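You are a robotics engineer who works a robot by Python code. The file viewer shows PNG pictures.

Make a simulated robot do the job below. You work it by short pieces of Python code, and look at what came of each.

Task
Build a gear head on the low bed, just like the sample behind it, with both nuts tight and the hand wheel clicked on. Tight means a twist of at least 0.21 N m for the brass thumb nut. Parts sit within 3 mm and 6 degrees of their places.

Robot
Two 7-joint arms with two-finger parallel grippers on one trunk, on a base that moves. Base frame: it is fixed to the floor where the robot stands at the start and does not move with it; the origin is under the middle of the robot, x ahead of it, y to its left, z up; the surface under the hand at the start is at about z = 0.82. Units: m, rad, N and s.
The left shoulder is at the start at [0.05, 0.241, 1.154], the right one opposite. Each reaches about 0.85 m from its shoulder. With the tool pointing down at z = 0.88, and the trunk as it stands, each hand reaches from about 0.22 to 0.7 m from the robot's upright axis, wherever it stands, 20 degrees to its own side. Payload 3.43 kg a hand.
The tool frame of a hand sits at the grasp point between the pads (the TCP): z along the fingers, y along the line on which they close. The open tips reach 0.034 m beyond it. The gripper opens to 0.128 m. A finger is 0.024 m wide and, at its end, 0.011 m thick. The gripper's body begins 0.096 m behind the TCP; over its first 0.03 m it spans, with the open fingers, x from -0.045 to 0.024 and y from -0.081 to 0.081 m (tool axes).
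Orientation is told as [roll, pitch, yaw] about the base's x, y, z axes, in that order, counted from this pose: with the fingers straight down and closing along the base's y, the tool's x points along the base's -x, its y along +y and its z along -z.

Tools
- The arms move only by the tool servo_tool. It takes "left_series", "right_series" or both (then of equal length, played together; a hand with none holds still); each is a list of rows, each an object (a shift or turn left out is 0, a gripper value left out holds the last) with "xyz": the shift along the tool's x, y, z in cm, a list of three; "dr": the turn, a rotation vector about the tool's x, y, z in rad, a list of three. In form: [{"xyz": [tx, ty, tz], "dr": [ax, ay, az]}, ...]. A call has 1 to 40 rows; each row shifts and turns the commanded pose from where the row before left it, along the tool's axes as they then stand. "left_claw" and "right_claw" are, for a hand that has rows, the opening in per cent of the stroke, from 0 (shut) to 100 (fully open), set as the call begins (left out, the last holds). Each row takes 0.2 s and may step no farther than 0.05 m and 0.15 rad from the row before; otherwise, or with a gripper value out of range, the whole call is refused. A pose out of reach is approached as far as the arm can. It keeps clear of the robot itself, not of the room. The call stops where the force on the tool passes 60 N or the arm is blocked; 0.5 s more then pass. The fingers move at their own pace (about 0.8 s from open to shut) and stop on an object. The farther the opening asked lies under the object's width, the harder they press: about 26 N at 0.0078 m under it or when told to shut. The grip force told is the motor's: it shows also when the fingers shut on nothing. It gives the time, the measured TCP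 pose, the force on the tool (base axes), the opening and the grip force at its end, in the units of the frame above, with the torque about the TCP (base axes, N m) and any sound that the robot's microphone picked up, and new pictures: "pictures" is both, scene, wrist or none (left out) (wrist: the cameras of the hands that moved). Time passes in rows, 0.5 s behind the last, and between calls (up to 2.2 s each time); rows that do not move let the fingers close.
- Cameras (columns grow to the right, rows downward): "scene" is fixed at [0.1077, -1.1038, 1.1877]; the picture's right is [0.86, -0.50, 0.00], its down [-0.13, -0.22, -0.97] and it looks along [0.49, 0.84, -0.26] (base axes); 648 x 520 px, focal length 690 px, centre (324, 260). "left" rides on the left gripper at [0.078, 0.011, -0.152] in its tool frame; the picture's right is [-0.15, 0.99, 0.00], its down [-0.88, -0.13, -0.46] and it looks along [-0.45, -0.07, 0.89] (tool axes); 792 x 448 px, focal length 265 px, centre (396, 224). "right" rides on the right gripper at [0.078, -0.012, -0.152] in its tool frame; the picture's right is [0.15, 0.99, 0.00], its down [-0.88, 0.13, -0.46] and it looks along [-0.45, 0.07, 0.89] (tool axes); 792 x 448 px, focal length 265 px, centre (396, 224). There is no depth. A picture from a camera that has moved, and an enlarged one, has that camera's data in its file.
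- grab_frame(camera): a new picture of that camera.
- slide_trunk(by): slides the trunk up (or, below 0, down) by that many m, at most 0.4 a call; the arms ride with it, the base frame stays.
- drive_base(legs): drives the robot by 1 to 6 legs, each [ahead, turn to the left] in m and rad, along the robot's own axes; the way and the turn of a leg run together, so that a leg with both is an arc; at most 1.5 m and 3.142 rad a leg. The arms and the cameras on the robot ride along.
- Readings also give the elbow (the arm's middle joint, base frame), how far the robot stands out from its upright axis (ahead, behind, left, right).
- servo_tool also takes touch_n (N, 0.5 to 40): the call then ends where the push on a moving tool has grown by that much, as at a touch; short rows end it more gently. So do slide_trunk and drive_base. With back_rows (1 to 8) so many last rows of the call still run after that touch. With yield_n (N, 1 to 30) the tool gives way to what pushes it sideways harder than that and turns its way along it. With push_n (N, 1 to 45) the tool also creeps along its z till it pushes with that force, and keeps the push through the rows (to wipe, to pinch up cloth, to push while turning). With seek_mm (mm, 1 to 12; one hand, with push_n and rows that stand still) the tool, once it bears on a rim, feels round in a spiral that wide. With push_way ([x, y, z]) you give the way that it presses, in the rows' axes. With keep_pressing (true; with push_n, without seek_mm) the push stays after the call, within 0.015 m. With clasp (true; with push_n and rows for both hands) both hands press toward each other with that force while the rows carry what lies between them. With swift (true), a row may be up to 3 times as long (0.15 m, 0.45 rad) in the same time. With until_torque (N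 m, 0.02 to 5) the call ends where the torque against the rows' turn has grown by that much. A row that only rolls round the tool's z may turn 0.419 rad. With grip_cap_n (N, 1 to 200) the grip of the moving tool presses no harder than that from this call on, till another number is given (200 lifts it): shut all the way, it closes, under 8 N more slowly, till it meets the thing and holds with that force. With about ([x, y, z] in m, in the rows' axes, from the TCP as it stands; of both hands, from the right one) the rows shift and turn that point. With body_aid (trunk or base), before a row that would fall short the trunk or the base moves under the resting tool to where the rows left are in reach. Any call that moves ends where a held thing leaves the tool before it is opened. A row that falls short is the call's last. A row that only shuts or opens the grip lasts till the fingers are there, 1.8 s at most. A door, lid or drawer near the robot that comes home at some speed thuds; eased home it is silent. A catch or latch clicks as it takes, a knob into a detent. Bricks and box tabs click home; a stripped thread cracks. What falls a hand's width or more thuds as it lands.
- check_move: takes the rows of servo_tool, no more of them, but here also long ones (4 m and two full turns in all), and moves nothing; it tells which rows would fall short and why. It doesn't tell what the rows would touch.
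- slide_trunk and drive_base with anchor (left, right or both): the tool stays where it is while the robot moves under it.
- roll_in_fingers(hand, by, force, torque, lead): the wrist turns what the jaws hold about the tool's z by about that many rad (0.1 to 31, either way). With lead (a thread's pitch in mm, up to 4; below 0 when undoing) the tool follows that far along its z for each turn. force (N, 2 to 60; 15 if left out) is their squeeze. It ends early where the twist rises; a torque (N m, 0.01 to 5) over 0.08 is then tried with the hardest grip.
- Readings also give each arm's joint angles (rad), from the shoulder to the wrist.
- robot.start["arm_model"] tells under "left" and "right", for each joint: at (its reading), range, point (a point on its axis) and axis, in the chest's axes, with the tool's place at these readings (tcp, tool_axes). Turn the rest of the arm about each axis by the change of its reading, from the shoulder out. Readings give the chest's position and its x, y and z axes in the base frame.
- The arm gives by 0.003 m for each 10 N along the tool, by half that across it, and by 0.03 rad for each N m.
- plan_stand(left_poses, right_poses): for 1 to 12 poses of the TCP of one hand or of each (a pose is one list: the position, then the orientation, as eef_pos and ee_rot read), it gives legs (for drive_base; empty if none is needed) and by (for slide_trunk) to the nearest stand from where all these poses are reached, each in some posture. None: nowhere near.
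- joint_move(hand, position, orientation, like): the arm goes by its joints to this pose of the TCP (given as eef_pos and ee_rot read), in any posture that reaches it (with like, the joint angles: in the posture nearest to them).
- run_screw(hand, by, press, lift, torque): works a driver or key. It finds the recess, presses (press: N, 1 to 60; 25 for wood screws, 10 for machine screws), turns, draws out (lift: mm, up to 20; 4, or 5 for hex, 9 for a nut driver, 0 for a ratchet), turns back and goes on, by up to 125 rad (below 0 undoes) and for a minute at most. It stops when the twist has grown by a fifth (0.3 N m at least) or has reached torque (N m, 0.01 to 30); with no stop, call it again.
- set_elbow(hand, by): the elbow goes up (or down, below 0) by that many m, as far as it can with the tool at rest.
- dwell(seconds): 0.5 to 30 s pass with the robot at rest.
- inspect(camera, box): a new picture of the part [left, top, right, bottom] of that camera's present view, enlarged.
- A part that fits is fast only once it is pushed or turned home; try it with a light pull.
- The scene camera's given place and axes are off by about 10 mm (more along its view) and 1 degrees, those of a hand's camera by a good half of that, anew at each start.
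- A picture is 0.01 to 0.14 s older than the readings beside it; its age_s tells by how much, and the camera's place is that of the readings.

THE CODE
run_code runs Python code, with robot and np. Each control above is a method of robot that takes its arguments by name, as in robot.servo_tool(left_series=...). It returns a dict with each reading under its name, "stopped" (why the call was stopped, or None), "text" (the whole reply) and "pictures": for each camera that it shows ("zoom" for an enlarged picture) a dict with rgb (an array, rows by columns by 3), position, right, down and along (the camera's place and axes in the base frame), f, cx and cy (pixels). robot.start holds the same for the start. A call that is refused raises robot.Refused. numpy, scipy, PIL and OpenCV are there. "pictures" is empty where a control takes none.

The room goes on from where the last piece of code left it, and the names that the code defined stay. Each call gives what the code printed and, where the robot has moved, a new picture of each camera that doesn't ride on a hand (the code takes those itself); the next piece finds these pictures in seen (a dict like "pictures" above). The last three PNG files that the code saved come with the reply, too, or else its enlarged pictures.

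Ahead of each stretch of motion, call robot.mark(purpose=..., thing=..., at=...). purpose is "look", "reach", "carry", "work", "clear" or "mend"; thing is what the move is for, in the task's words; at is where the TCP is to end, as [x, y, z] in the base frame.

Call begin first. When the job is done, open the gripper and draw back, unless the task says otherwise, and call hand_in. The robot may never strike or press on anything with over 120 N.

Request:
begin()

```text
The code runs in /workdir/runs/start0.
time_s: 0.0
left_eef_pos: [0.4213, 0.2598, 1.2039]
left_ee_rot: [0.0, 0.0, -0.002]
left_ft_force: [-0.2, 0.2, -0.1]
left_ft_torque: [-0.03, 0.0, 0.01]
left_gripper_width: 0.1281
left_grasp_force: 0.0
left_joint angles: [-0.471, 2.473, 0.892, 1.524, 2.349, -1.749, 0.632]
left_elbow: [0.1747, 0.4202, 1.3725]
right_eef_pos: [0.4162, -0.1431, 1.1281]
right_ee_rot: [-0.001, -0.001, 0.001]
right_ft_force: [-1.4, -0.4, 1.1]
right_ft_torque: [0.02, -0.01, 0.01]
right_gripper_width: 0.128
right_grasp_force: 0.0
right_joint angles: [1.834, 0.565, -1.229, 1.695, -1.262, 2.011, -1.902]
right_elbow: [0.313, -0.391, 1.2286]
trunk travel left (down, up): [-0.325, 0.076]
robot x, y, heading: [-0.0004, 0.0023, -0.0]
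stands out: [0.468, 0.28, 0.496, 0.46]
chest position: [0.0008, -0.0004, 1.1541]
chest axes: [[1.0, 0.0, 0.0], [0.0, 1.0, 0.0], [0.0, 0.0, 1.0]]
at 0 s; pictures: scene
```

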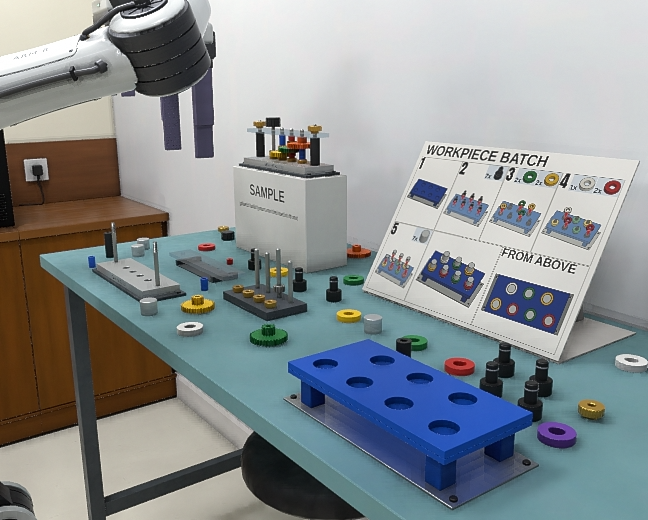

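```python
import numpy as np
from PIL import Image
print(robot.start.keys())
print(robot.start['arm_model'])
def save(p,name):
    Image.fromarray(p['rgb']).save(name)
r=robot.grab_frame(camera='left'); L0=r['pictures']['left']; save(L0,'l0.png')
r=robot.grab_frame(camera='right'); R0=r['pictures']['right']; save(R0,'r0.png')
print({k:v for k,v in L0.items() if k!='rgb'})
print({k:v for k,v in R0.items() if k!='rgb'})
r=robot.inspect(camera='scene',box=[225,100,355,200]); z=r['pictures']['zoom']; save(z,'z0.png')
print({k:v for k,v in z.items() if k!='rgb'}, z['rgb'].shape)
```

```text
dict_keys(['stopped', 'text', 'time_s', 'left_eef_pos', 'left_ee_rot', 'left_ft_force', 'left_ft_torque', 'left_gripper_width', 'left_grasp_force', 'left_joint angles', 'left_elbow', 'right_eef_pos', 'right_ee_rot', 'right_ft_force', 'right_ft_torque', 'right_gripper_width', 'right_grasp_force', 'right_joint angles', 'right_elbow', 'trunk travel left (down, up)', 'robot x, y, heading', 'stands out', 'chest position', 'chest axes', 'pictures', 'arm_model'])
{'left': {'at': [-0.47194, 2.47296, 0.89221, 1.52437, 2.34974, -1.74812, 0.63216], 'range': [[-1.15192, 2.96706], [-0.40143, 2.56563], [-2.56563, 2.56563], [0.03491, 2.51327], [-2.86234, 2.86234], [-2.00713, 2.00713], [-3.00197, 3.00197]], 'point': [[0.05, 0.1768, 0.0], [0.05, 0.2412, 0.0], [0.0832, 0.2988, 0.065], [0.1762, 0.4211, 0.2196], [0.2588, 0.3782, 0.2503], [0.4208, 0.2596, 0.2864], [0.4208, 0.2596, 0.2314]], 'axis': [[0.0, -1.0, 0.0], [0.8907, 0.0, -0.4546], [-0.3568, -0.6199, -0.6989], [0.5165, 0.4925, -0.7005], [-0.7941, 0.5815, -0.1767], [-0.5908, -0.8068, -0.0001], [-0.0002, 0.0, 1.0]], 'slides': [False, False, False, False, False, False, False], 'tcp': [0.4209, 0.2596, 0.0504], 'tool_axes': [[-1.0, -0.0002, -0.0002], [-0.0002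, 1.0, 0.0], [0.0002, 0.0, -1.0]]}, 'right': {'at': [1.83417, 0.56496, -1.22784, 1.69489, -1.26222, 2.00992, -1.90293], 'range': [[-1.15192, 2.96706], [-0.40143, 2.56563], [-2.56563, 2.56563], [0.03491, 2.51327], [-2.86234, 2.86234], [-2.00713, 2.00713], [-3.00197, 3.00197]], 'point': [[0.05, -0.1767, 0.0], [0.05, -0.2411, 0.0], [0.1258, -0.2909, 0.0205], [0.3108, -0.3912, 0.0773], [0.3563, -0.3178, 0.1236], [0.4166, -0.1432, 0.2104], [0.4165, -0.1432, 0.1554]], 'axis': [[0.0, -1.0, 0.0], [0.2604, 0.0, -0.9655], [0.8154, -0.5354, 0.2199], [-0.4191, -0.284, 0.8624], [0.2954, 0.8555, 0.4253], [-0.9453, 0.3263, 0.0002], [-0.0002, 0.0001, -1.0]], 'slides': [False, False, False, False, False, False, False], 'tcp': [0.4165, -0.1432, -0.0256], 'tool_axes': [[-1.0, 0.0003, 0.0002], [0.0003, 1.0, 0.0001], [-0.0002, 0.0001, -1.0]]}}
{'position': array([0.3436, 0.2695, 1.3571]), 'right': array([1.466e-01, 9.891e-01, 7.000e-04]), 'down': array([ 0.8801, -0.1307,  0.4565]), 'along': array([ 0.4517, -0.0664, -0.8897]), 'f': 265.0, 'cx': 396.0, 'cy': 224.0, 'age_s': 0.033}
{'position': array([ 0.3412, -0.1543,  1.2789]), 'right': array([-1.472e-01,  9.891e-01,  5.000e-04]), 'down': array([0.88  , 0.1308, 0.4566]), 'along': array([ 0.4516,  0.0677, -0.8897]), 'f': 265.0, 'cx': 396.0, 'cy': 224.0, 'age_s': 0.023}
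{'position': array([ 0.1077, -1.1038,  1.1877]), 'right': array([ 0.864 , -0.5035,  0.    ]), 'down': array([-0.1292, -0.2217, -0.9665]), 'along': array([ 0.4867,  0.8351, -0.2566]), 'f': 3441.5, 'cx': 493.5, 'cy': 808.3, 'age_s': 0.023} (520, 648, 3)
at 0 s; pictures: l0.png, r0.png, z0.png
```

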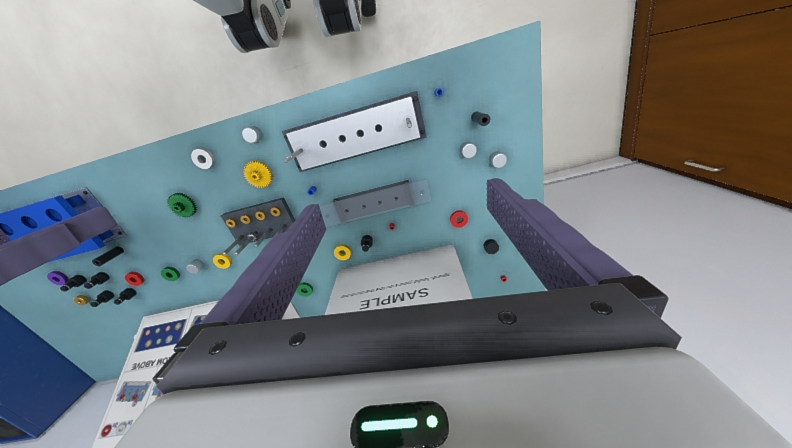

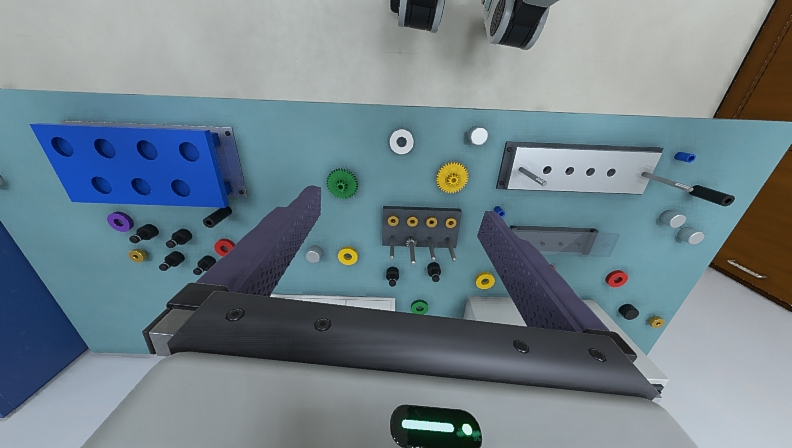

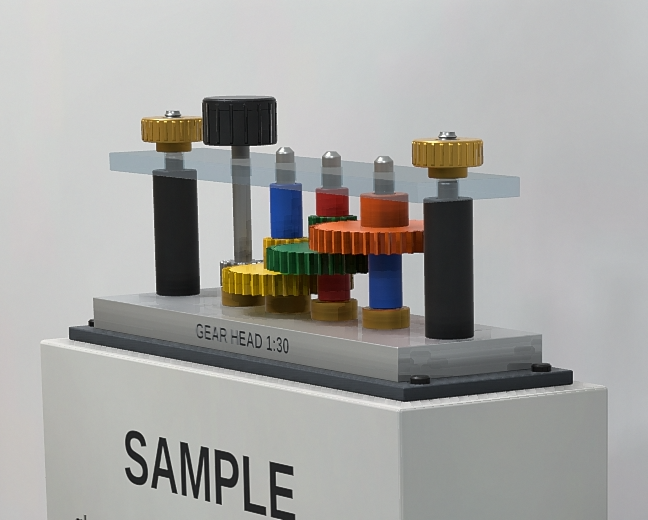

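```python
def zoom(cam,box,name):
    r=robot.inspect(camera=cam,box=box); z=r['pictures']['zoom']; save(z,name); return z
zs1=zoom('scene',[240,110,340,190],'z1.png')
zs2=zoom('scene',[225,160,355,260],'z2.png')
zs3=zoom('scene',[70,210,200,320],'z3.png')
```

```text
at 0 s; pictures: z1.png, z2.png, z3.png
```

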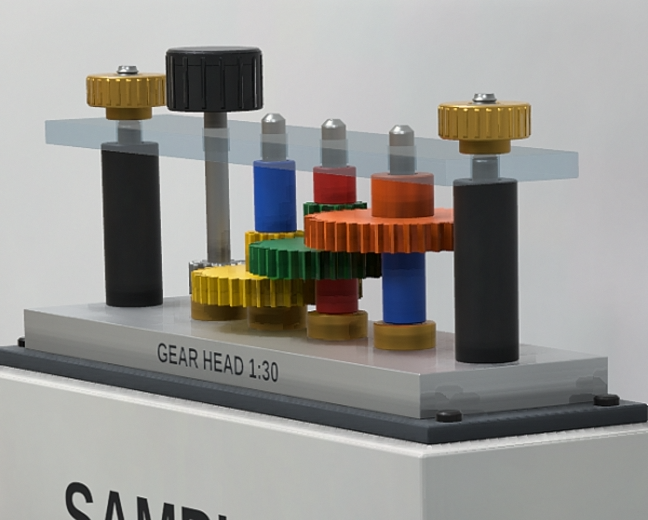

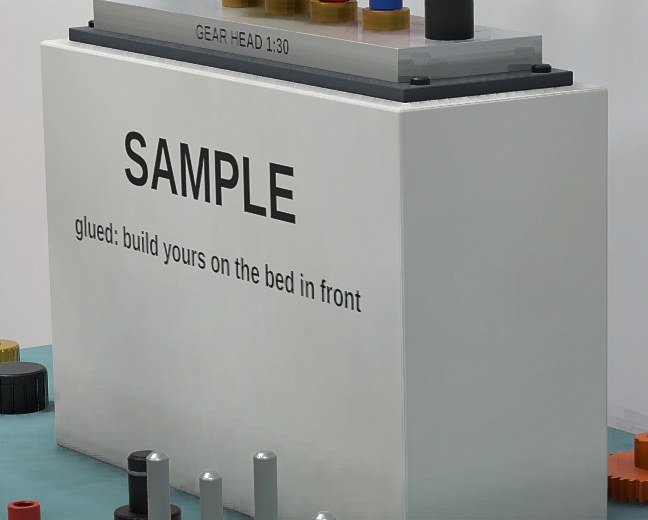

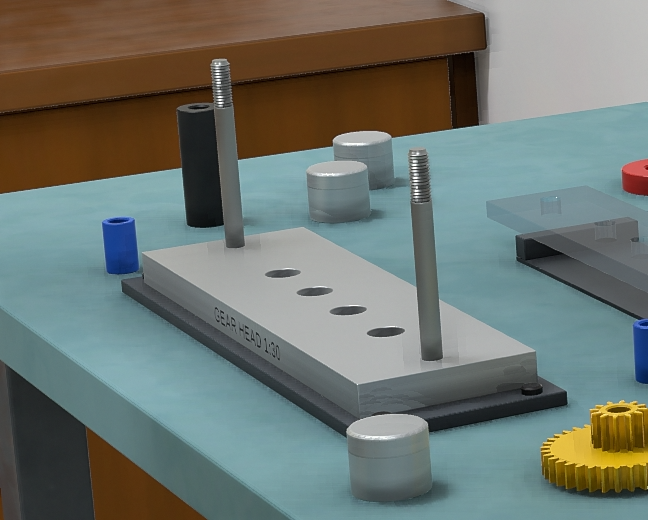

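```python
zs4=zoom('scene',[160,215,290,320],'z4.png')
zs5=zoom('scene',[215,230,345,335],'z5.png')
zs6=zoom('scene',[280,230,410,360],'z6.png')
```

```text
at 0 s; pictures: z4.png, z5.png, z6.png
```

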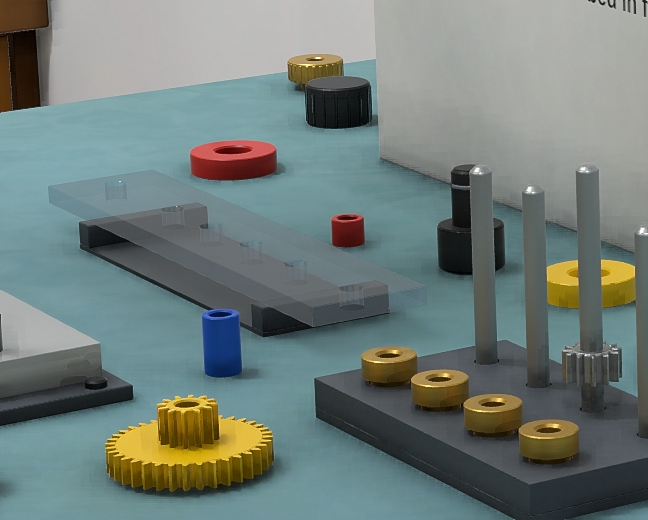

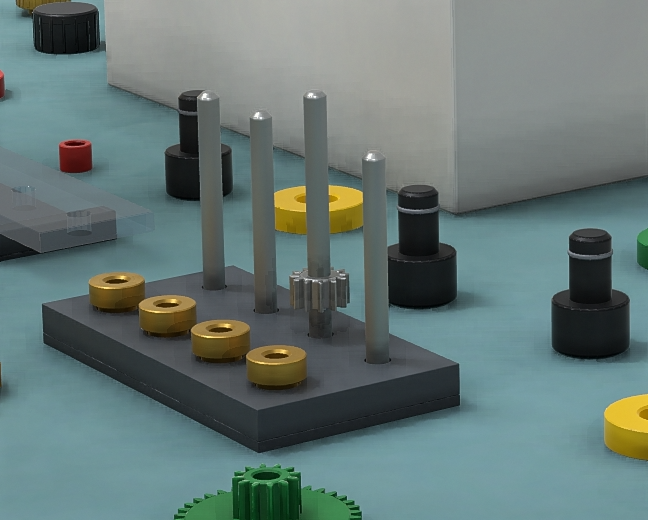

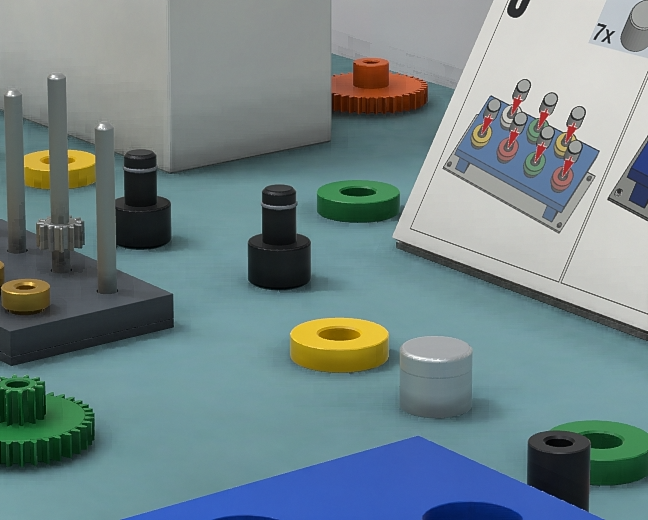

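```python
zr1=zoom('right',[480,120,700,245],'z1.png')
zr2=zoom('right',[320,150,520,290],'z2.png')
zr3=zoom('right',[500,190,700,340],'z3.png')
print(zr1['rgb'].shape,zr2['rgb'].shape)
```

```text
(448, 792, 3) (448, 792, 3)
at 0 s; pictures: z1.png, z2.png, z3.png
```

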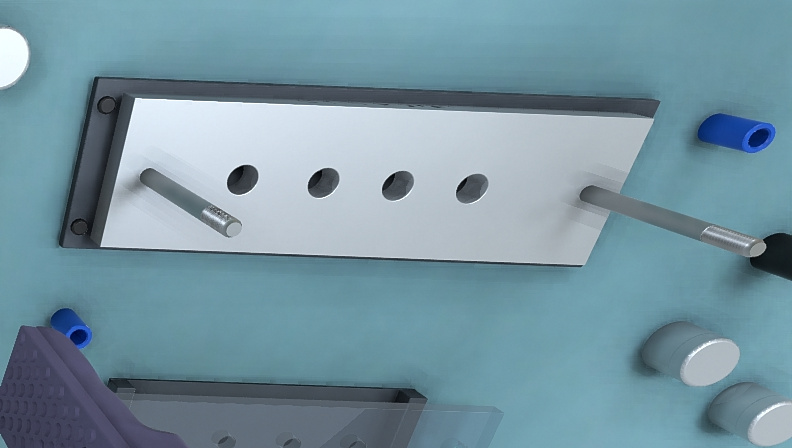

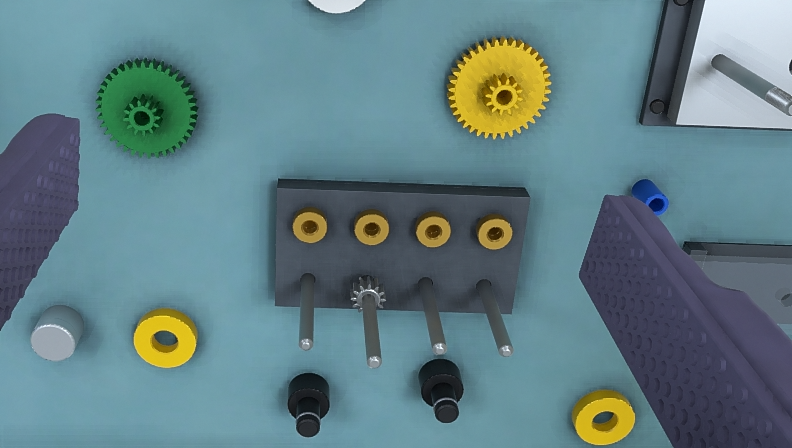

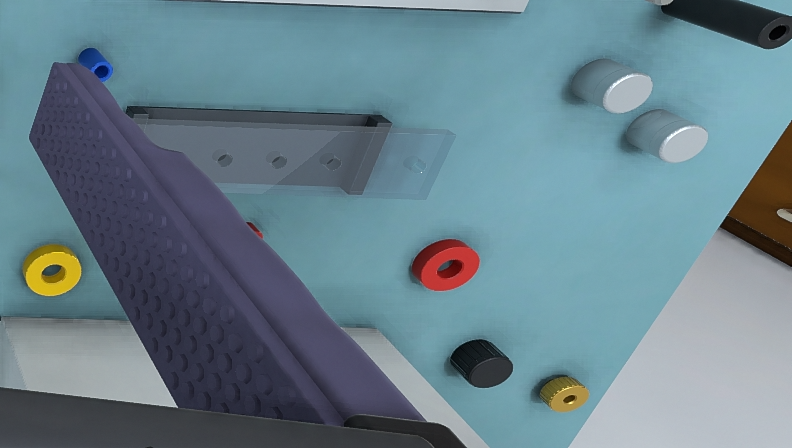

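```python
zl1=zoom('left',[270,75,470,188],'z1.png')
zl2=zoom('left',[295,160,475,262],'z2.png')
zl3=zoom('left',[420,185,600,300],'z3.png')
```

```text
at 0 s; pictures: z1.png, z2.png, z3.png
```

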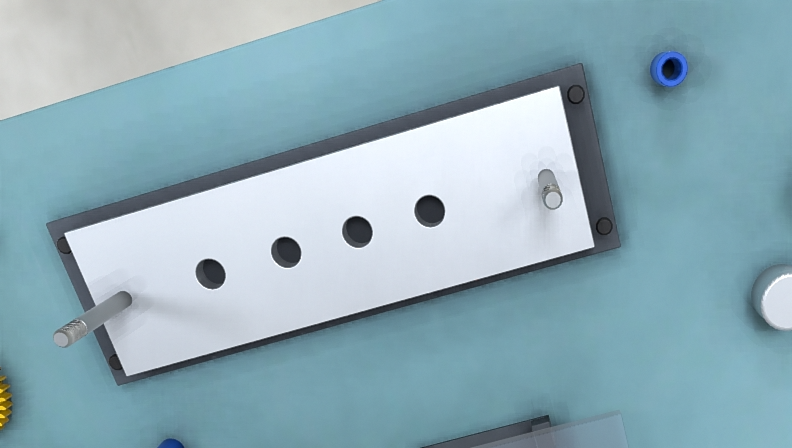

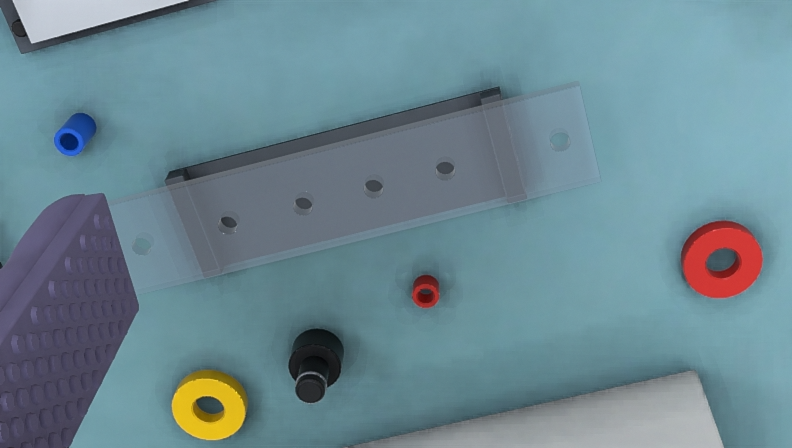

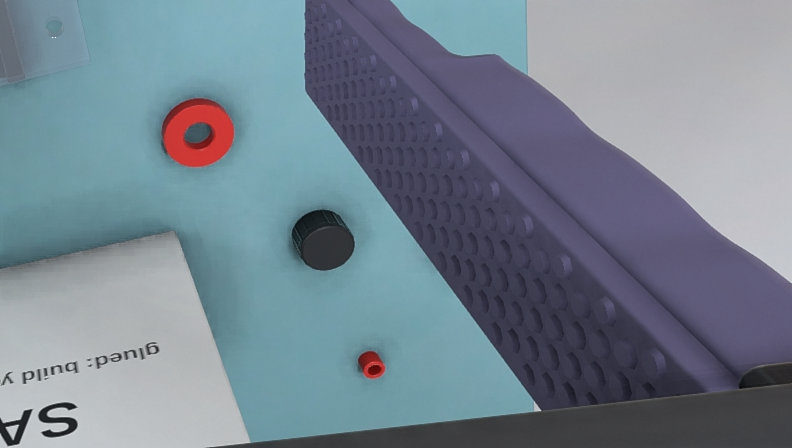

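```python
zs7=zoom('scene',[360,130,648,370],'z1.png')
zs8=zoom('scene',[470,320,648,460],'z2.png')
zr4=zoom('right',[90,180,270,290],'z3.png')
```

```text
at 0 s; pictures: z1.png, z2.png, z3.png
```

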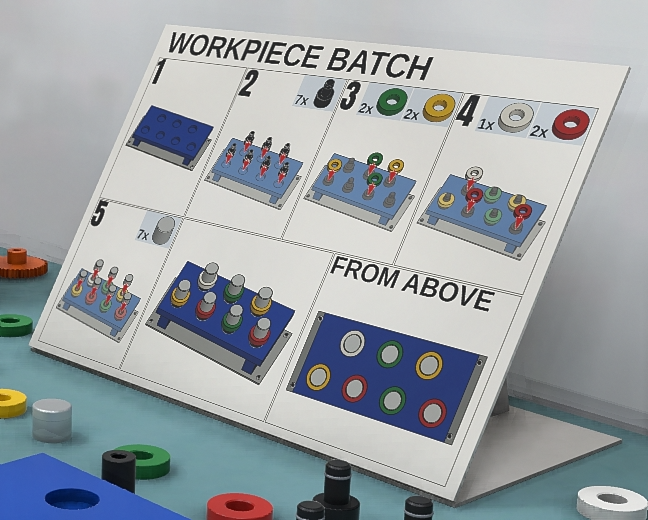

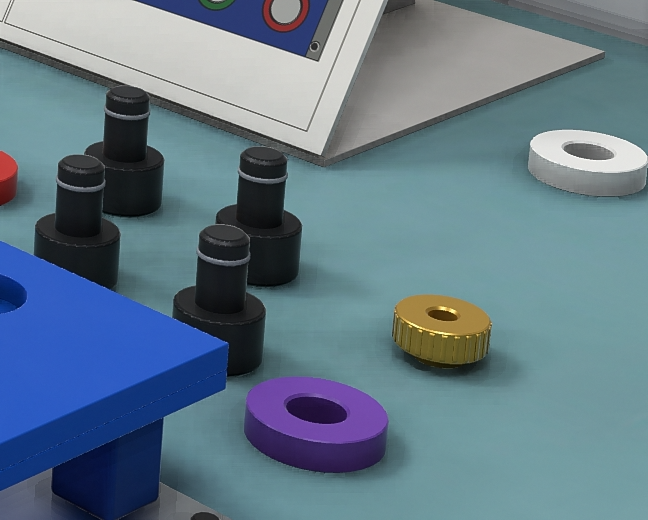

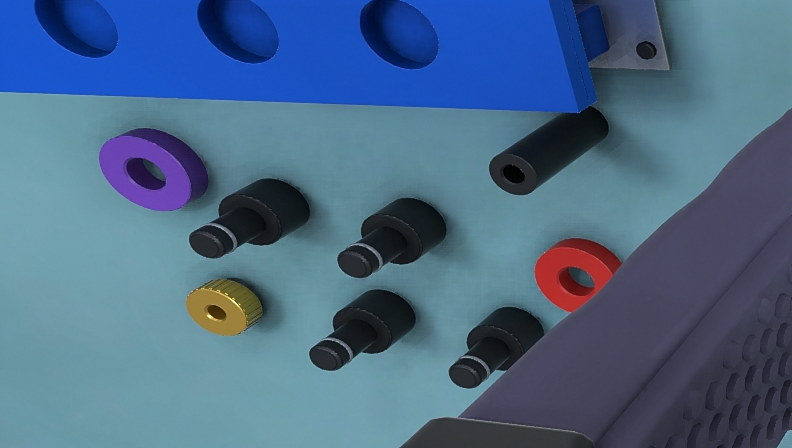

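```python
np.set_printoptions(precision=4,suppress=True,linewidth=160)
def ray(p,u,v):
    d=np.array(p['along'])+np.array(p['right'])*(u-p['cx'])/p['f']+np.array(p['down'])*(v-p['cy'])/p['f']
    return np.array(p['position']),d/np.linalg.norm(d)
def onz(p,u,v,z):
    o,d=ray(p,u,v); return o+d*(z-o[2])/d[2]
def tri(obs):
    A=np.zeros((3,3));b=np.zeros(3)
    rs=[ray(*o) for o in obs]
    for o,d in rs:
        M=np.eye(3)-np.outer(d,d);A+=M;b+=M@o
    x=np.linalg.solve(A,b)
    return x,[round(1000*np.linalg.norm(np.cross(x-o,d)),1) for o,d in rs]
def proj(p,X):
    d=np.array(X)-p['position']; z=d@p['along']
    return np.array([p['cx']+p['f']*(d@p['right'])/z,p['cy']+p['f']*(d@p['down'])/z])
C={
'h1':[(zr1,472,188),(zl1,429,210),(zs3,283,272)],
'h2':[(zr1,398,185),(zl1,357,231),(zs3,314,291)],
'h3':[(zr1,323,182),(zl1,286,252),(zs3,347,310)],
'h4':[(zr1,242,179),(zl1,210,273),(zs3,385,331)],
'sLt':[(zr1,758,248),(zl1,553,200),(zs3,219,61)],
'sRt':[(zr1,233,229),(zl1,61,340),(zs3,418,151)],
'cFL':[(zr1,654,117),(zl1,559,86),(zs3,143,252)],
'cBL':[(zr1,584,265),(zl1,594,247),(zs3,303,227)],
'cBR':[(zr1,101,246),(zl1,127,375),(zs3,537,349)],
'cFR':[(zr1,135,98),(zl1,65,233),(zs3,359,384)],
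}
for k,o in C.items(): print(k,*tri(o),*tri(o[:2]))
```

```text
h1 [0.4171 0.2276 0.8274] [np.float64(6.7), np.float64(11.7), np.float64(14.7)] [0.409  0.2273 0.8371] [np.float64(4.8), np.float64(4.8)]
h2 [0.4209 0.1917 0.8273] [np.float64(6.7), np.float64(11.2), np.float64(14.0)] [0.4131 0.1919 0.8371] [np.float64(4.6), np.float64(4.6)]
h3 [0.4249 0.1556 0.8274] [np.float64(6.5), np.float64(10.6), np.float64(13.4)] [0.4173 0.1562 0.8368] [np.float64(4.3), np.float64(4.3)]
h4 [0.429  0.1164 0.8278] [np.float64(6.3), np.float64(10.6), np.float64(13.1)] [0.4215 0.1176 0.8368] [np.float64(4.3), np.float64(4.3)]
sLt [0.4106 0.2843 0.9085] [np.float64(7.6), np.float64(11.1), np.float64(15.2)] [0.4024 0.283  0.9181] [np.float64(4.2), np.float64(4.2)]
sRt [0.4339 0.0702 0.9093] [np.float64(7.0), np.float64(9.4), np.float64(12.5)] [0.4265 0.0721 0.9182] [np.float64(3.5), np.float64(3.5)]
cFL [0.3737 0.295  0.827 ] [np.float64(6.6), np.float64(12.4), np.float64(16.2)] [0.3658 0.2942 0.8361] [np.float64(4.7), np.float64(4.7)]
cBL [0.446  0.3043 0.8256] [np.float64(7.3), np.float64(11.7), np.float64(14.7)] [0.4372 0.3023 0.8367] [np.float64(4.9), np.float64(4.9)]
cBR [0.4718 0.0606 0.8277] [np.float64(6.5), np.float64(10.1), np.float64(12.6)] [0.4635 0.0626 0.8372] [np.float64(4.0), np.float64(4.0)]
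cFR [0.4003 0.0524 0.828 ] [np.float64(5.9), np.float64(10.5), np.float64(13.3)] [0.3933 0.0545 0.8364] [np.float64(4.1), np.float64(4.1)]
at 0 s; pictures: none, as the robot has not moved
```

```python
zf1=zoom('scene',[100,20,260,170],'z1.png')
zf2=zoom('right',[230,160,370,240],'z2.png')
zf3=zoom('right',[440,185,580,265],'z3.png')
```

```text
at 0 s; pictures: z1.png, z2.png, z3.png
```

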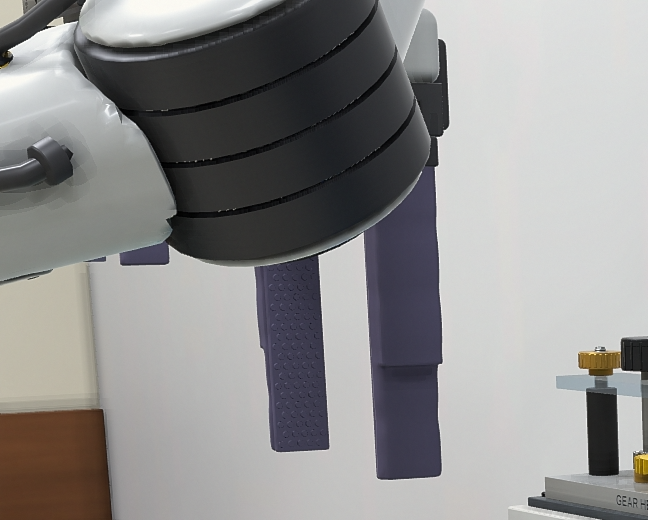

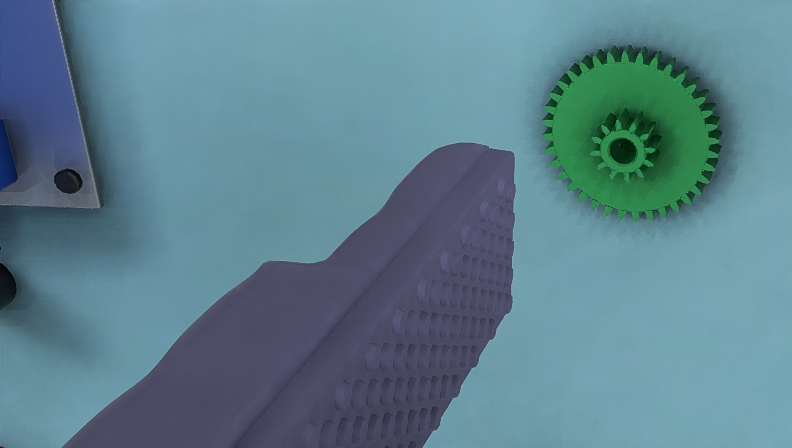

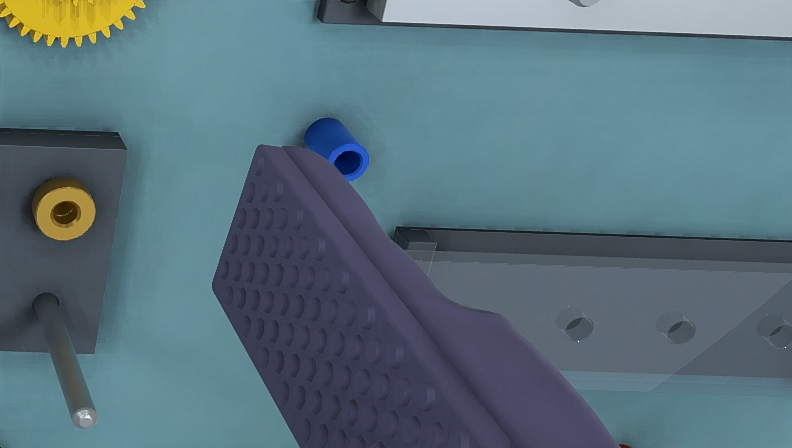

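```python
zf4=zoom('left',[240,185,380,265],'z1.png')
zf5=zoom('left',[440,160,580,240],'z2.png')
zl4=zoom('left',[150,120,330,280],'z3.png')
```

```text
at 0 s; pictures: z1.png, z2.png, z3.png
```

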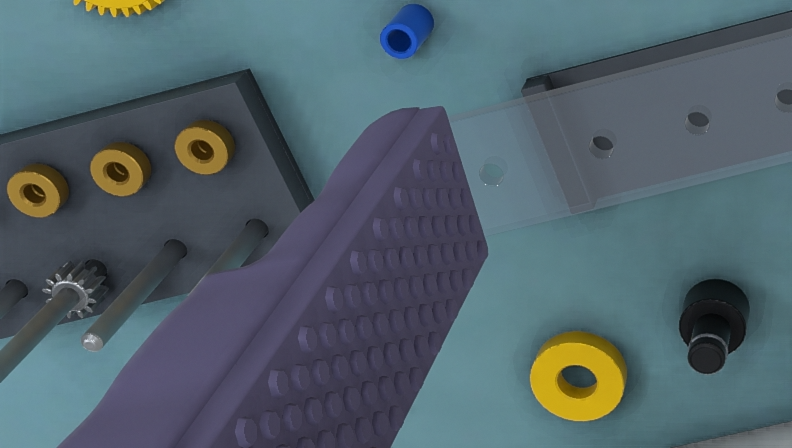

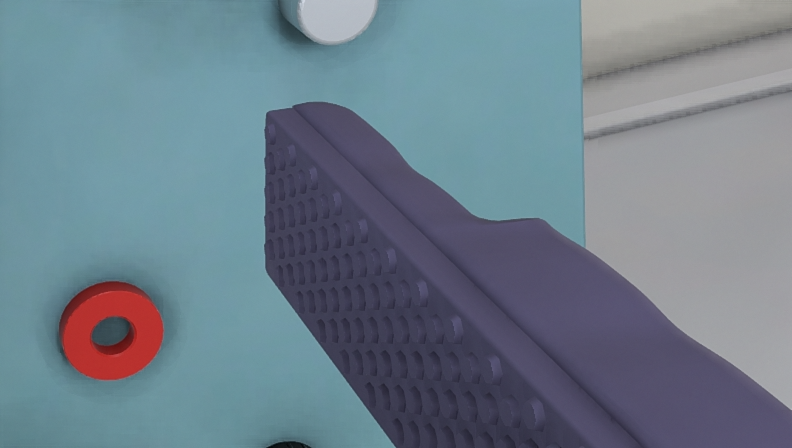

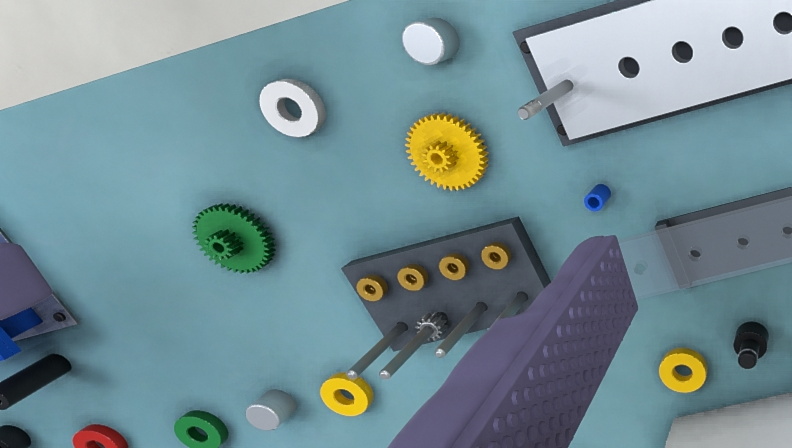

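```python
r=robot.grab_frame(camera='right'); print(r['text']); print({k:v for k,v in r.items() if k not in('pictures','text')})
print({k:v for k,v in r['pictures']['right'].items() if k!='rgb'})
r=robot.inspect(camera='left',box=[0,0,100,100]); print(r['text']); print({k:v for k,v in r['pictures']['zoom'].items() if k!='rgb'})
print({k:v for k,v in robot.start.items() if k not in('pictures','text','arm_model')})
print([m for m in dir(robot) if not m.startswith('_')])
```

```text
taken
{'stopped': None, 'taken': ''}
{'position': array([ 0.3412, -0.1543,  1.2789]), 'right': array([-0.1472,  0.9891,  0.0005]), 'down': array([0.88  , 0.1308, 0.4566]), 'along': array([ 0.4516,  0.0677, -0.8897]), 'f': 265.0, 'cx': 396.0, 'cy': 224.0, 'age_s': 0.023}
4.48 times; it has an f, cx and cy of its own
{'position': array([0.3436, 0.2695, 1.3571]), 'right': array([0.1466, 0.9891, 0.0007]), 'down': array([ 0.8801, -0.1307,  0.4565]), 'along': array([ 0.4517, -0.0664, -0.8897]), 'f': 1187.2, 'cx': 1774.1, 'cy': 1003.5, 'age_s': 0.033}
{'stopped': None, 'time_s': 0.0, 'left_eef_pos': [0.4213, 0.2598, 1.2039], 'left_ee_rot': [0.0, 0.0, -0.002], 'left_ft_force': [-0.2, 0.2, -0.1], 'left_ft_torque': [-0.03, 0.0, 0.01], 'left_gripper_width': 0.1281, 'left_grasp_force': 0.0, 'left_joint angles': [-0.471, 2.473, 0.892, 1.524, 2.349, -1.749, 0.632], 'left_elbow': [0.1747, 0.4202, 1.3725], 'right_eef_pos': [0.4162, -0.1431, 1.1281], 'right_ee_rot': [-0.001, -0.001, 0.001], 'right_ft_force': [-1.4, -0.4, 1.1], 'right_ft_torque': [0.02, -0.01, 0.01], 'right_gripper_width': 0.128, 'right_grasp_force': 0.0, 'right_joint angles': [1.834, 0.565, -1.229, 1.695, -1.262, 2.011, -1.902], 'right_elbow': [0.313, -0.391, 1.2286], 'trunk travel left (down, up)': [-0.325, 0.076], 'robot x, y, heading': [-0.0004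, 0.0023, -0.0], 'stands out': [0.468, 0.28, 0.496, 0.46], 'chest position': [0.0008, -0.0004, 1.1541], 'chest axes': [[1.0, 0.0, 0.0], [0.0, 1.0, 0.0], [0.0, 0.0, 1.0]]}
['Refused', 'start']
at 0 s; pictures: 027_zoom.png
```

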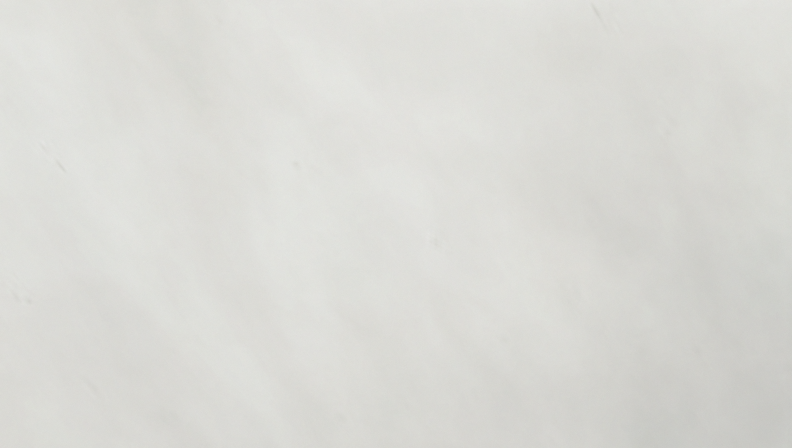

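```python
from scipy.spatial.transform import Rotation as Rot
from scipy.optimize import least_squares
import cv2, pickle
R00=np.diag([-1.,1,-1])
def Rof(rpy): return Rot.from_euler('xyz',rpy).as_matrix()@R00
def rpy_of(R): return Rot.from_matrix(R@R00).as_euler('xyz')
def orth(M):
    U,S,Vt=np.linalg.svd(M); return U@Vt
def camR(p): return orth(np.array([p['right'],p['down'],p['along']]).T)
state=dict(robot.start)
# nominal mounts
Ml=R00.T@camR(L0); Mr=R00.T@camR(R0)
S=np.diag([1,-1,1.]); Sc=np.diag([-1,1,1.])
Mn=orth((Ml+S@Mr@Sc)/2)
NOM={'left':(np.array([0.078,0.0115,-0.152]),Mn),'right':(np.array([0.078,-0.0115,-0.152]),S@Mn@Sc),
     'scene':(np.array(robot.start['pictures']['scene']['position']),camR(robot.start['pictures']['scene']))}
CAL={k:np.zeros(6) for k in NOM}
POSES={'L0':('left',np.array([0.4211,0.2597,1.2042]),Rof([0,0,-0.0005])),
       'R0':('right',np.array([0.4163,-0.1431,1.1283]),Rof([-0.0003,-0.0003,0.0003])),
       'S':('scene',np.zeros(3),np.eye(3))}
DP={}
for z_ in [L0,zl1,zl2,zl3,zl4,zf4,zf5]: z_['pose']='L0'
for z_ in [R0,zr1,zr2,zr3,zr4,zf2,zf3]: z_['pose']='R0'
for z_ in [zs1,zs2,zs3,zs4,zs5,zs6,zs7,zs8,zf1]: z_['pose']='S'
def mount(cam,cal=None):
    c=(cal or CAL)[cam]; t,M=NOM[cam]
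    return t+c[:3], M@Rot.from_rotvec(c[3:]).as_matrix()
def toolpose(pid,dp=None):
    cam,t,R=POSES[pid]; d=(DP if dp is None else dp).get(pid)
    if d is not None: t=t+d[:3]; R=Rot.from_rotvec(d[3:]).as_matrix()@R
    return t,R
def campose(p,cal=None,dp=None):
    cam=POSES[p['pose']][0]; t,R=toolpose(p['pose'],dp); mt,M=mount(cam,cal)
    return t+R@mt,R@M
def proj(p,X,cp=None):
    o,R=cp or campose(p); d=(np.array(X)-o)@R
    return np.stack([p['cx']+p['f']*d[...,0]/d[...,2],p['cy']+p['f']*d[...,1]/d[...,2]],-1)
def ray(p,u,v):
    o,R=campose(p); d=R@np.array([(u-p['cx'])/p['f'],(v-p['cy'])/p['f'],1]); return o,d/np.linalg.norm(d)
def tri(obs):
    A=np.zeros((3,3));b=np.zeros(3); rs=[ray(*o[:3]) for o in obs]
    for o,d in rs:
        M=np.eye(3)-np.outer(d,d);A+=M;b+=M@o
    x=np.linalg.solve(A,b)
    return x,[float(round(1000*np.linalg.norm(np.cross(x-o,d)),1)) for o,d in rs]
C.update({
'b1':[(zr2,495,234),(zf4,202,150),(zs5,117,278)],
'b2':[(zr2,433,232),(zf4,118,172),(zs5,168,301)],
'b3':[(zr2,372,230),(zf4,34,194),(zs5,220,326)],
'b4':[(zr2,310,227),(zl4,370,289),(zs5,277,352)],
'Ytop':[(zr2,505,96),(zl4,437,158),(zs4,188,403)],
'Gtop':[(zr2,142,118),(zl4,218,247),(zs5,266,475)],
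'blueA':[(zr1,762,137),(zl1,671,67),(zs3,119,221)],
'blueB':[(zf3,348,162),(zf4,399,41),(zs4,221,314)],
'redring':[(zr3,449,269),(zl2,722,263),(zs4,233,149)],
'yelring':[(zr3,52,271),(zl2,208,408),(zs5,318,194)],
'yelring2':[(zr2,165,341),(zl4,344,398),(zs6,339,333)],
'wheel':[(zr3,489,370),(zl3,325,246),(zs4,338,84)],
'nutL':[(zr3,570,398),(zs4,315,60)],
'redA':[(zl2,426,295),(zs4,348,217)],
'pilL':[(zr3,773,34),(zs3,200,106)],
'nutR':[(zr4,216,312),(zs8,443,314)],
'purple':[(zr4,146,173),(zs8,317,408)],
'pilR':[(zr4,513,174),(zs6,559,442)],
's2':[(zr2,439,350),(zf4,92,343),(zs5,260,113)],
's3':[(zr2,374,363),(zl4,384,375),(zs5,315,93)],
's4':[(zr2,306,346),(zl4,351,374),(zs5,373,152)],
's1':[(zr2,506,352),(zs5,207,93)],
})
FING=[(zf2,514,152,+1,-0.064),(zf2,511,308,-1,-0.064),(zf3,259,146,1,0.064),(zf3,212,287,-1,0.064),
      (zf4,444,107,1,-0.064),(zf4,489,254,-1,-0.064),(zf5,267,111,1,0.064),(zf5,266,270,-1,0.064)]
LEVEL=[['h1','h2','h3','h4','cFL','cBL','cBR','cFR'],['b1','b2','b3','b4'],['sLt','sRt'],['redring','yelring','yelring2','purple'],['nutL','nutR'],['pilL','pilR'],['blueA','blueB']]
PT={}
FG=np.array([0.0115,0.0,0.034])
def BA(verbose=True,sig_t=0.0004,sig_r=0.0008):
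    global FG
    names=[k for k in C if len(C[k])>=2]; pids=[k for k in POSES if k!='S']; cams=['left','right','scene']
    x0=np.concatenate([CAL[c] for c in cams]+[DP.get(k,np.zeros(6)) for k in pids]+[FG]+[PT[k] if k in PT else tri(C[k])[0] for k in names])
    def unpack(x):
        cal={c:x[6*i:6*i+6] for i,c in enumerate(cams)}; n=18
        dp={k:x[n+6*i:n+6*i+6] for i,k in enumerate(pids)}; n+=6*len(pids)
        fg=x[n:n+3]; n+=3
        return cal,dp,fg,{k:x[n+3*i:n+3*i+3] for i,k in enumerate(names)}
    def res(x,lab=None):
        cal,dp,fg,pt=unpack(x); out=[]
        cps={k:campose({'pose':k},cal,dp) for k in POSES}
        for k in names:
            for o in C[k]:
                p,u,v=o[:3]; s=o[3] if len(o)>3 else 1.0
                e=(proj(p,pt[k],cps[p['pose']])-[u,v]); out+=list(e/s)
                if lab is not None: lab.append((k,p['pose'],e.round(1)))
        for p,u,v,sx,y in FING:
            e=proj(p,[sx*fg[0],y+np.sign(y)*fg[1],fg[2]],mount(POSES[p['pose']][0],cal))-[u,v]; out+=list(e/2)
            if lab is not None: lab.append(('fing',p['pose'],e.round(1)))
        out+=list((fg-[0.0115,0,0.034])/[0.001,0.0007,0.0005])
        for c in cams:
            s=1 if c=='scene' else 0.55
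            out+=list(cal[c][:3]/(0.008*s))+list(cal[c][3:]/(0.014*s))
        for k in pids: out+=list(dp[k][:3]/sig_t)+list(dp[k][3:]/sig_r)
        for g in LEVEL:
            zs=np.array([pt[k][2] for k in g if k in pt])
            if len(zs)>1: out+=list((zs-zs.mean())/0.0002)
        return np.array(out)
    sol=least_squares(res,x0,x_scale=0.001,loss='soft_l1',f_scale=2)
    cal,dp,FG,pt=unpack(sol.x); CAL.update(cal); DP.update(dp); PT.update(pt)
    lab=[]; res(sol.x,lab)
    cov=np.linalg.inv(sol.jac.T@sol.jac); sd=np.sqrt(np.diag(cov))
    if verbose:
        for i,c in enumerate(cams): print(c,(CAL[c]*1000).round(1),'sd',(sd[6*i:6*i+6]*1000).round(1))
        print('fg',FG,'cost',sol.cost)
        print([l for l in lab if np.abs(l[2]).max()>2])
    return sol
sol=BA()
for k,v in PT.items(): print(k,v)
```

```text
left [ 2.8 -3.3  0.3 -4.5 -7.6  2.2] sd [1.  0.5 1.9 3.2 2.1 1.5]
right [ 5.4 -5.5 -1.9  7.1 -2.6 -2.5] sd [1.1 0.4 1.9 3.2 1.4 1.4]
scene [-16.9 -14.5   2.7   5.6 -10.3   4.4] sd [2.5 3.  2.4 1.7 1.8 2.3]
fg [ 0.0114 -0.0008  0.034 ] cost 37.951254894398744
[('yelring', 'R0', array([0.6, 2.1])), ('yelring', 'S', array([-0.6,  2.9])), ('fing', 'R0', array([ 0.4, -2.1]))]
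h1 [0.4028 0.2219 0.8353]
h2 [0.4066 0.1863 0.8352]
h3 [0.4106 0.1505 0.8352]
h4 [0.4149 0.1118 0.8353]
sLt [0.3963 0.2783 0.9166]
sRt [0.4201 0.0666 0.9165]
cFL [0.3596 0.2886 0.8351]
cBL [0.4309 0.2967 0.8352]
cBR [0.4575 0.0563 0.8353]
cFR [0.3866 0.0482 0.8352]
b1 [ 0.5363 -0.0275  0.8407]
b2 [ 0.5404 -0.0632  0.8407]
b3 [ 0.5442 -0.0989  0.8408]
b4 [ 0.5482 -0.1348  0.8407]
Ytop [ 0.4558 -0.0419  0.8387]
Gtop [ 0.4968 -0.2354  0.8387]
blueA [0.3599 0.3389 0.8382]
blueB [0.5053 0.0599 0.8382]
redring [0.6226 0.364  0.8256]
yelring [0.6697 0.0834 0.8257]
yelring2 [ 0.6502 -0.2147  0.8256]
wheel [0.7031 0.4339 0.8344]
nutL [0.7241 0.5176 0.8303]
redA [0.6179 0.2123 0.8267]
pilL [0.4141 0.4041 0.871 ]
nutR [ 0.7116 -0.6423  0.8304]
purple [ 0.6383 -0.6583  0.8255]
pilR [ 0.5846 -0.4531  0.8709]
s2 [ 0.5799 -0.059   0.9025]
s3 [ 0.5838 -0.0951  0.9167]
s4 [ 0.5876 -0.1305  0.9032]
s1 [ 0.5755 -0.0235  0.9029]
at 0 s; pictures: none, as the robot has not moved
```

```python
u=(PT['h4']-PT['h1']); u[2]=0; u/=np.linalg.norm(u); n=np.array([-u[1],u[0],0]); ez=np.array([0,0,1.])
print('yaw',np.degrees(np.arctan2(n[1],n[0])))
B=np.array([u,n,ez]); O=(PT['sLt']+PT['sRt'])/2; O[2]=PT['h1'][2]
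loc={k:B@(PT[k]-O) for k in ['h1','h2','h3','h4','sLt','sRt','cFL','cBL','cBR','cFR']}
for k in loc: print(k,(loc[k]*1000).round(1))
obsS=[('cFL',24,310),('cFR',420,373),('cBR',608,357),('sLt',127,68),('sRt',484,95)]
def sp(x,l): return x[:3]+Rot.from_euler('z',x[3]).as_matrix()@B.T@l
s=least_squares(lambda x:np.concatenate([proj(zs1,sp(x,loc[k]))-[a,b] for k,a,b in obsS]),[0.75,0.2,1.0,0],x_scale=0.001)
print(s.x,s.fun.round(1)); XS=s.x
def height(p,base,v):
    # height of the point on the vertical through base that shows in row v
    zz=np.linspace(-0.03,0.13,1601); vv=proj(p,base+zz[:,None]*ez)[:,1]; return zz[np.argmin(abs(vv-v))]
im=Image.fromarray(zs1['rgb']).resize((1296,1040),Image.LANCZOS)
from PIL import ImageDraw
d=ImageDraw.Draw(im)
for k in ['h1','h2','h3','h4','sLt','sRt']:
    b=loc[k].copy(); b[2]=0; b=sp(XS,b)
    for h in range(0,95,5):
        a=proj(zs1,b+ez*h/1000)*2; d.line([a[0]-4,a[1],a[0]+4,a[1]],fill='white')
        if h%10==0: d.text((a[0]+6,a[1]-5),str(h),fill='cyan')
im.save('z1.png')
print('orange',onz(zs6,371,61,0.8385),onz(zs6,371,61,0.835),'redB',onz(zl3,374,369,0.8267))
for a in [(zs5,455,212),(zs5,107,83),(zs6,331,141),(zs6,171,172)]: print('box foot',onz(*a,0.8175))
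print('plate',[onz(zl2,a,b,0.833) for a,b in [(560,140),(445,169),(374,186),(304,203),(228,222),(143,244)]])
```

```text
yaw 6.274324392582024
h1 [-49.7  -0.    0. ]
h2 [-13.9  -0.1  -0. ]
h3 [22.1  0.  -0.1]
h4 [61.1 -0.  -0. ]
sLt [-106.5   -0.3   81.3]
sRt [106.5   0.3  81.2]
cFL [-120.7  -35.6   -0.1]
cBL [-121.    36.1   -0.1]
cBR [120.8  36.3   0. ]
cFR [121.2 -35.   -0.1]
[ 0.7547  0.2092  1.0251 -0.0013] [ 0.5 -1.2  0.1  1.6 -0.5 -0.5 -0.6 -0.7  0.4  0.6]
orange [0.8874 0.1359 0.8385] [0.8953 0.1483 0.835 ] redB [0.8083 0.4686 0.8267]
box foot [0.7203 0.0605 0.8175]
box foot [0.6871 0.3441 0.8175]
box foot [0.8202 0.0686 0.8175]
box foot [0.7201 0.0589 0.8175]
plate [array([0.5415, 0.2895, 0.833 ]), array([0.5479, 0.2331, 0.833 ]), array([0.5514, 0.1976, 0.833 ]), array([0.5551, 0.1621, 0.833 ]), array([0.5595, 0.1229, 0.833 ]), array([0.5649, 0.078 , 0.833 ])]
at 0 s; pictures: z1.png
```

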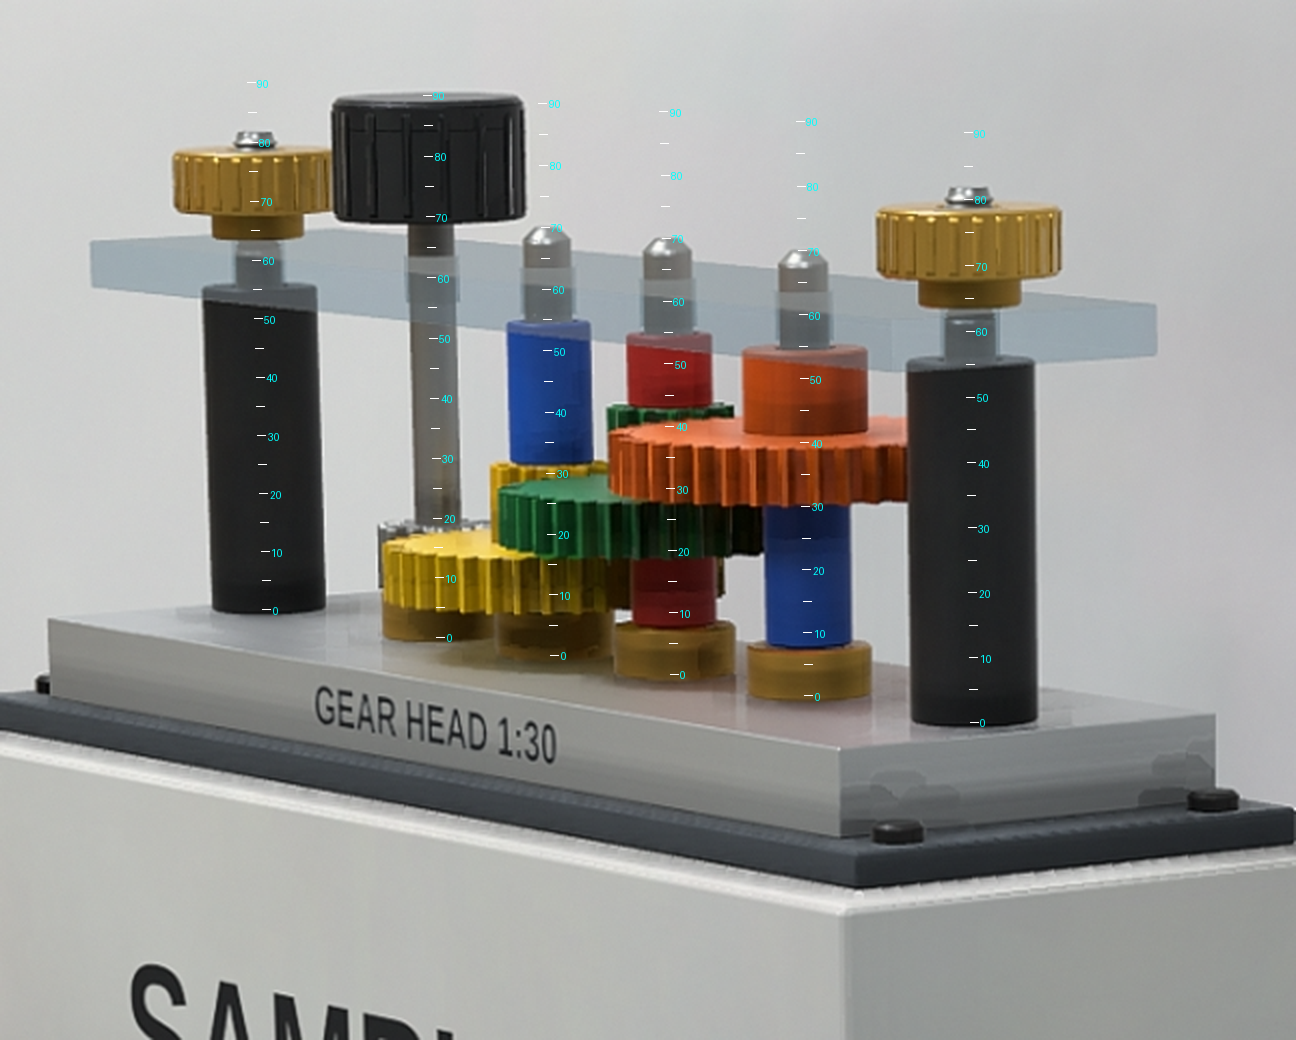

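```python
ZT=0.815
S0=robot.start['pictures']['scene']; S0['pose']='S'
for nm,pp in [('table FL',(41,256)),('table front',(370,519)),('table back1',(232,228)),('table back2',(350,238)),('table back3',(647,333)),('sheet FL',(363,291)),('sheet FR',(558,361)),('sheet foot',(634,335))]:
    print(nm,onz(S0,*pp,ZT))
for nm,pp in [('FL',(541,21)),('front',(0,190)),('left',(543,280))]: print('L',nm,onz(L0,*pp,ZT))
for nm,pp in [('front',(0,89)),('front',(790,122)),('back',(88,351)),('left',(650,352))]: print('R',nm,onz(R0,*pp,ZT))
yaw=np.radians(6.27)
for nm,h,p,y in [('orange','left',[0.887,0.136,0.86],yaw+np.pi),('orange','right',[0.887,0.136,0.86],yaw+np.pi),('redB','left',[0.808,0.469,0.852],yaw),('nutL','left',[0.724,0.518,0.855],yaw),('nutR','right',[0.712,-0.642,0.855],yaw),('pilR','right',[0.585,-0.453,0.885],yaw)]:
    r=robot.plan_stand(**{h+'_poses':[p+[0,0,float((y+np.pi)%(2*np.pi)-np.pi)]]}); print(nm,h,r['text'])
za=zoom('scene',[0,330,330,520],'z1.png')
zb=zoom('right',[360,0,600,100],'z2.png')
zc=zoom('scene',[320,200,420,280],'z3.png'); zc['pose']='S'
```

```text
table FL [0.2814 0.4994 0.815 ]
table front [ 0.3885 -0.6738  0.815 ]
table back1 [0.7649 0.5589 0.815 ]
table back2 [0.9679 0.2938 0.815 ]
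table back3 [ 1.0074 -0.5008  0.815 ]
sheet FL [ 0.7547 -0.0954  0.815 ]
sheet FR [ 0.807  -0.5083  0.815 ]
sheet foot [ 0.9831 -0.4963  0.815 ]
L FL [0.2818 0.5146 0.815 ]
L front [ 0.4058 -0.6174  0.815 ]
L left [0.8342 0.5711 0.815 ]
R front [ 0.4239 -0.7802  0.815 ]
R front [0.2833 0.486  0.815 ]
R back [ 1.0559 -0.8697  0.815 ]
R left [0.8355 0.5803 0.815 ]
orange left legs: [[0.0, 0.785], [0.2121, 0.0], [0.0, -2.356]]
by: -0.2
orange right legs: [[0.0, 0.464], [0.1677, 0.0], [0.0, 1.107]]
by: -0.2
redB left legs: [[0.0, 1.25], [0.2372, 0.0], [0.0, -2.297]]
by: 0.0
nutL left legs: [[0.0, 1.25], [0.2372, 0.0], [0.0, -1.773]]
by: 0.0
nutR right legs: [[0.0, -1.107], [0.5031, 0.0], [0.0, 1.107]]
by: 0.0
pilR right legs: [[0.0, -0.785], [0.1061, 0.0], [0.0, 0.785]]
by: 0.0
at 0 s; pictures: scene, z1.png, z2.png, z3.png
```

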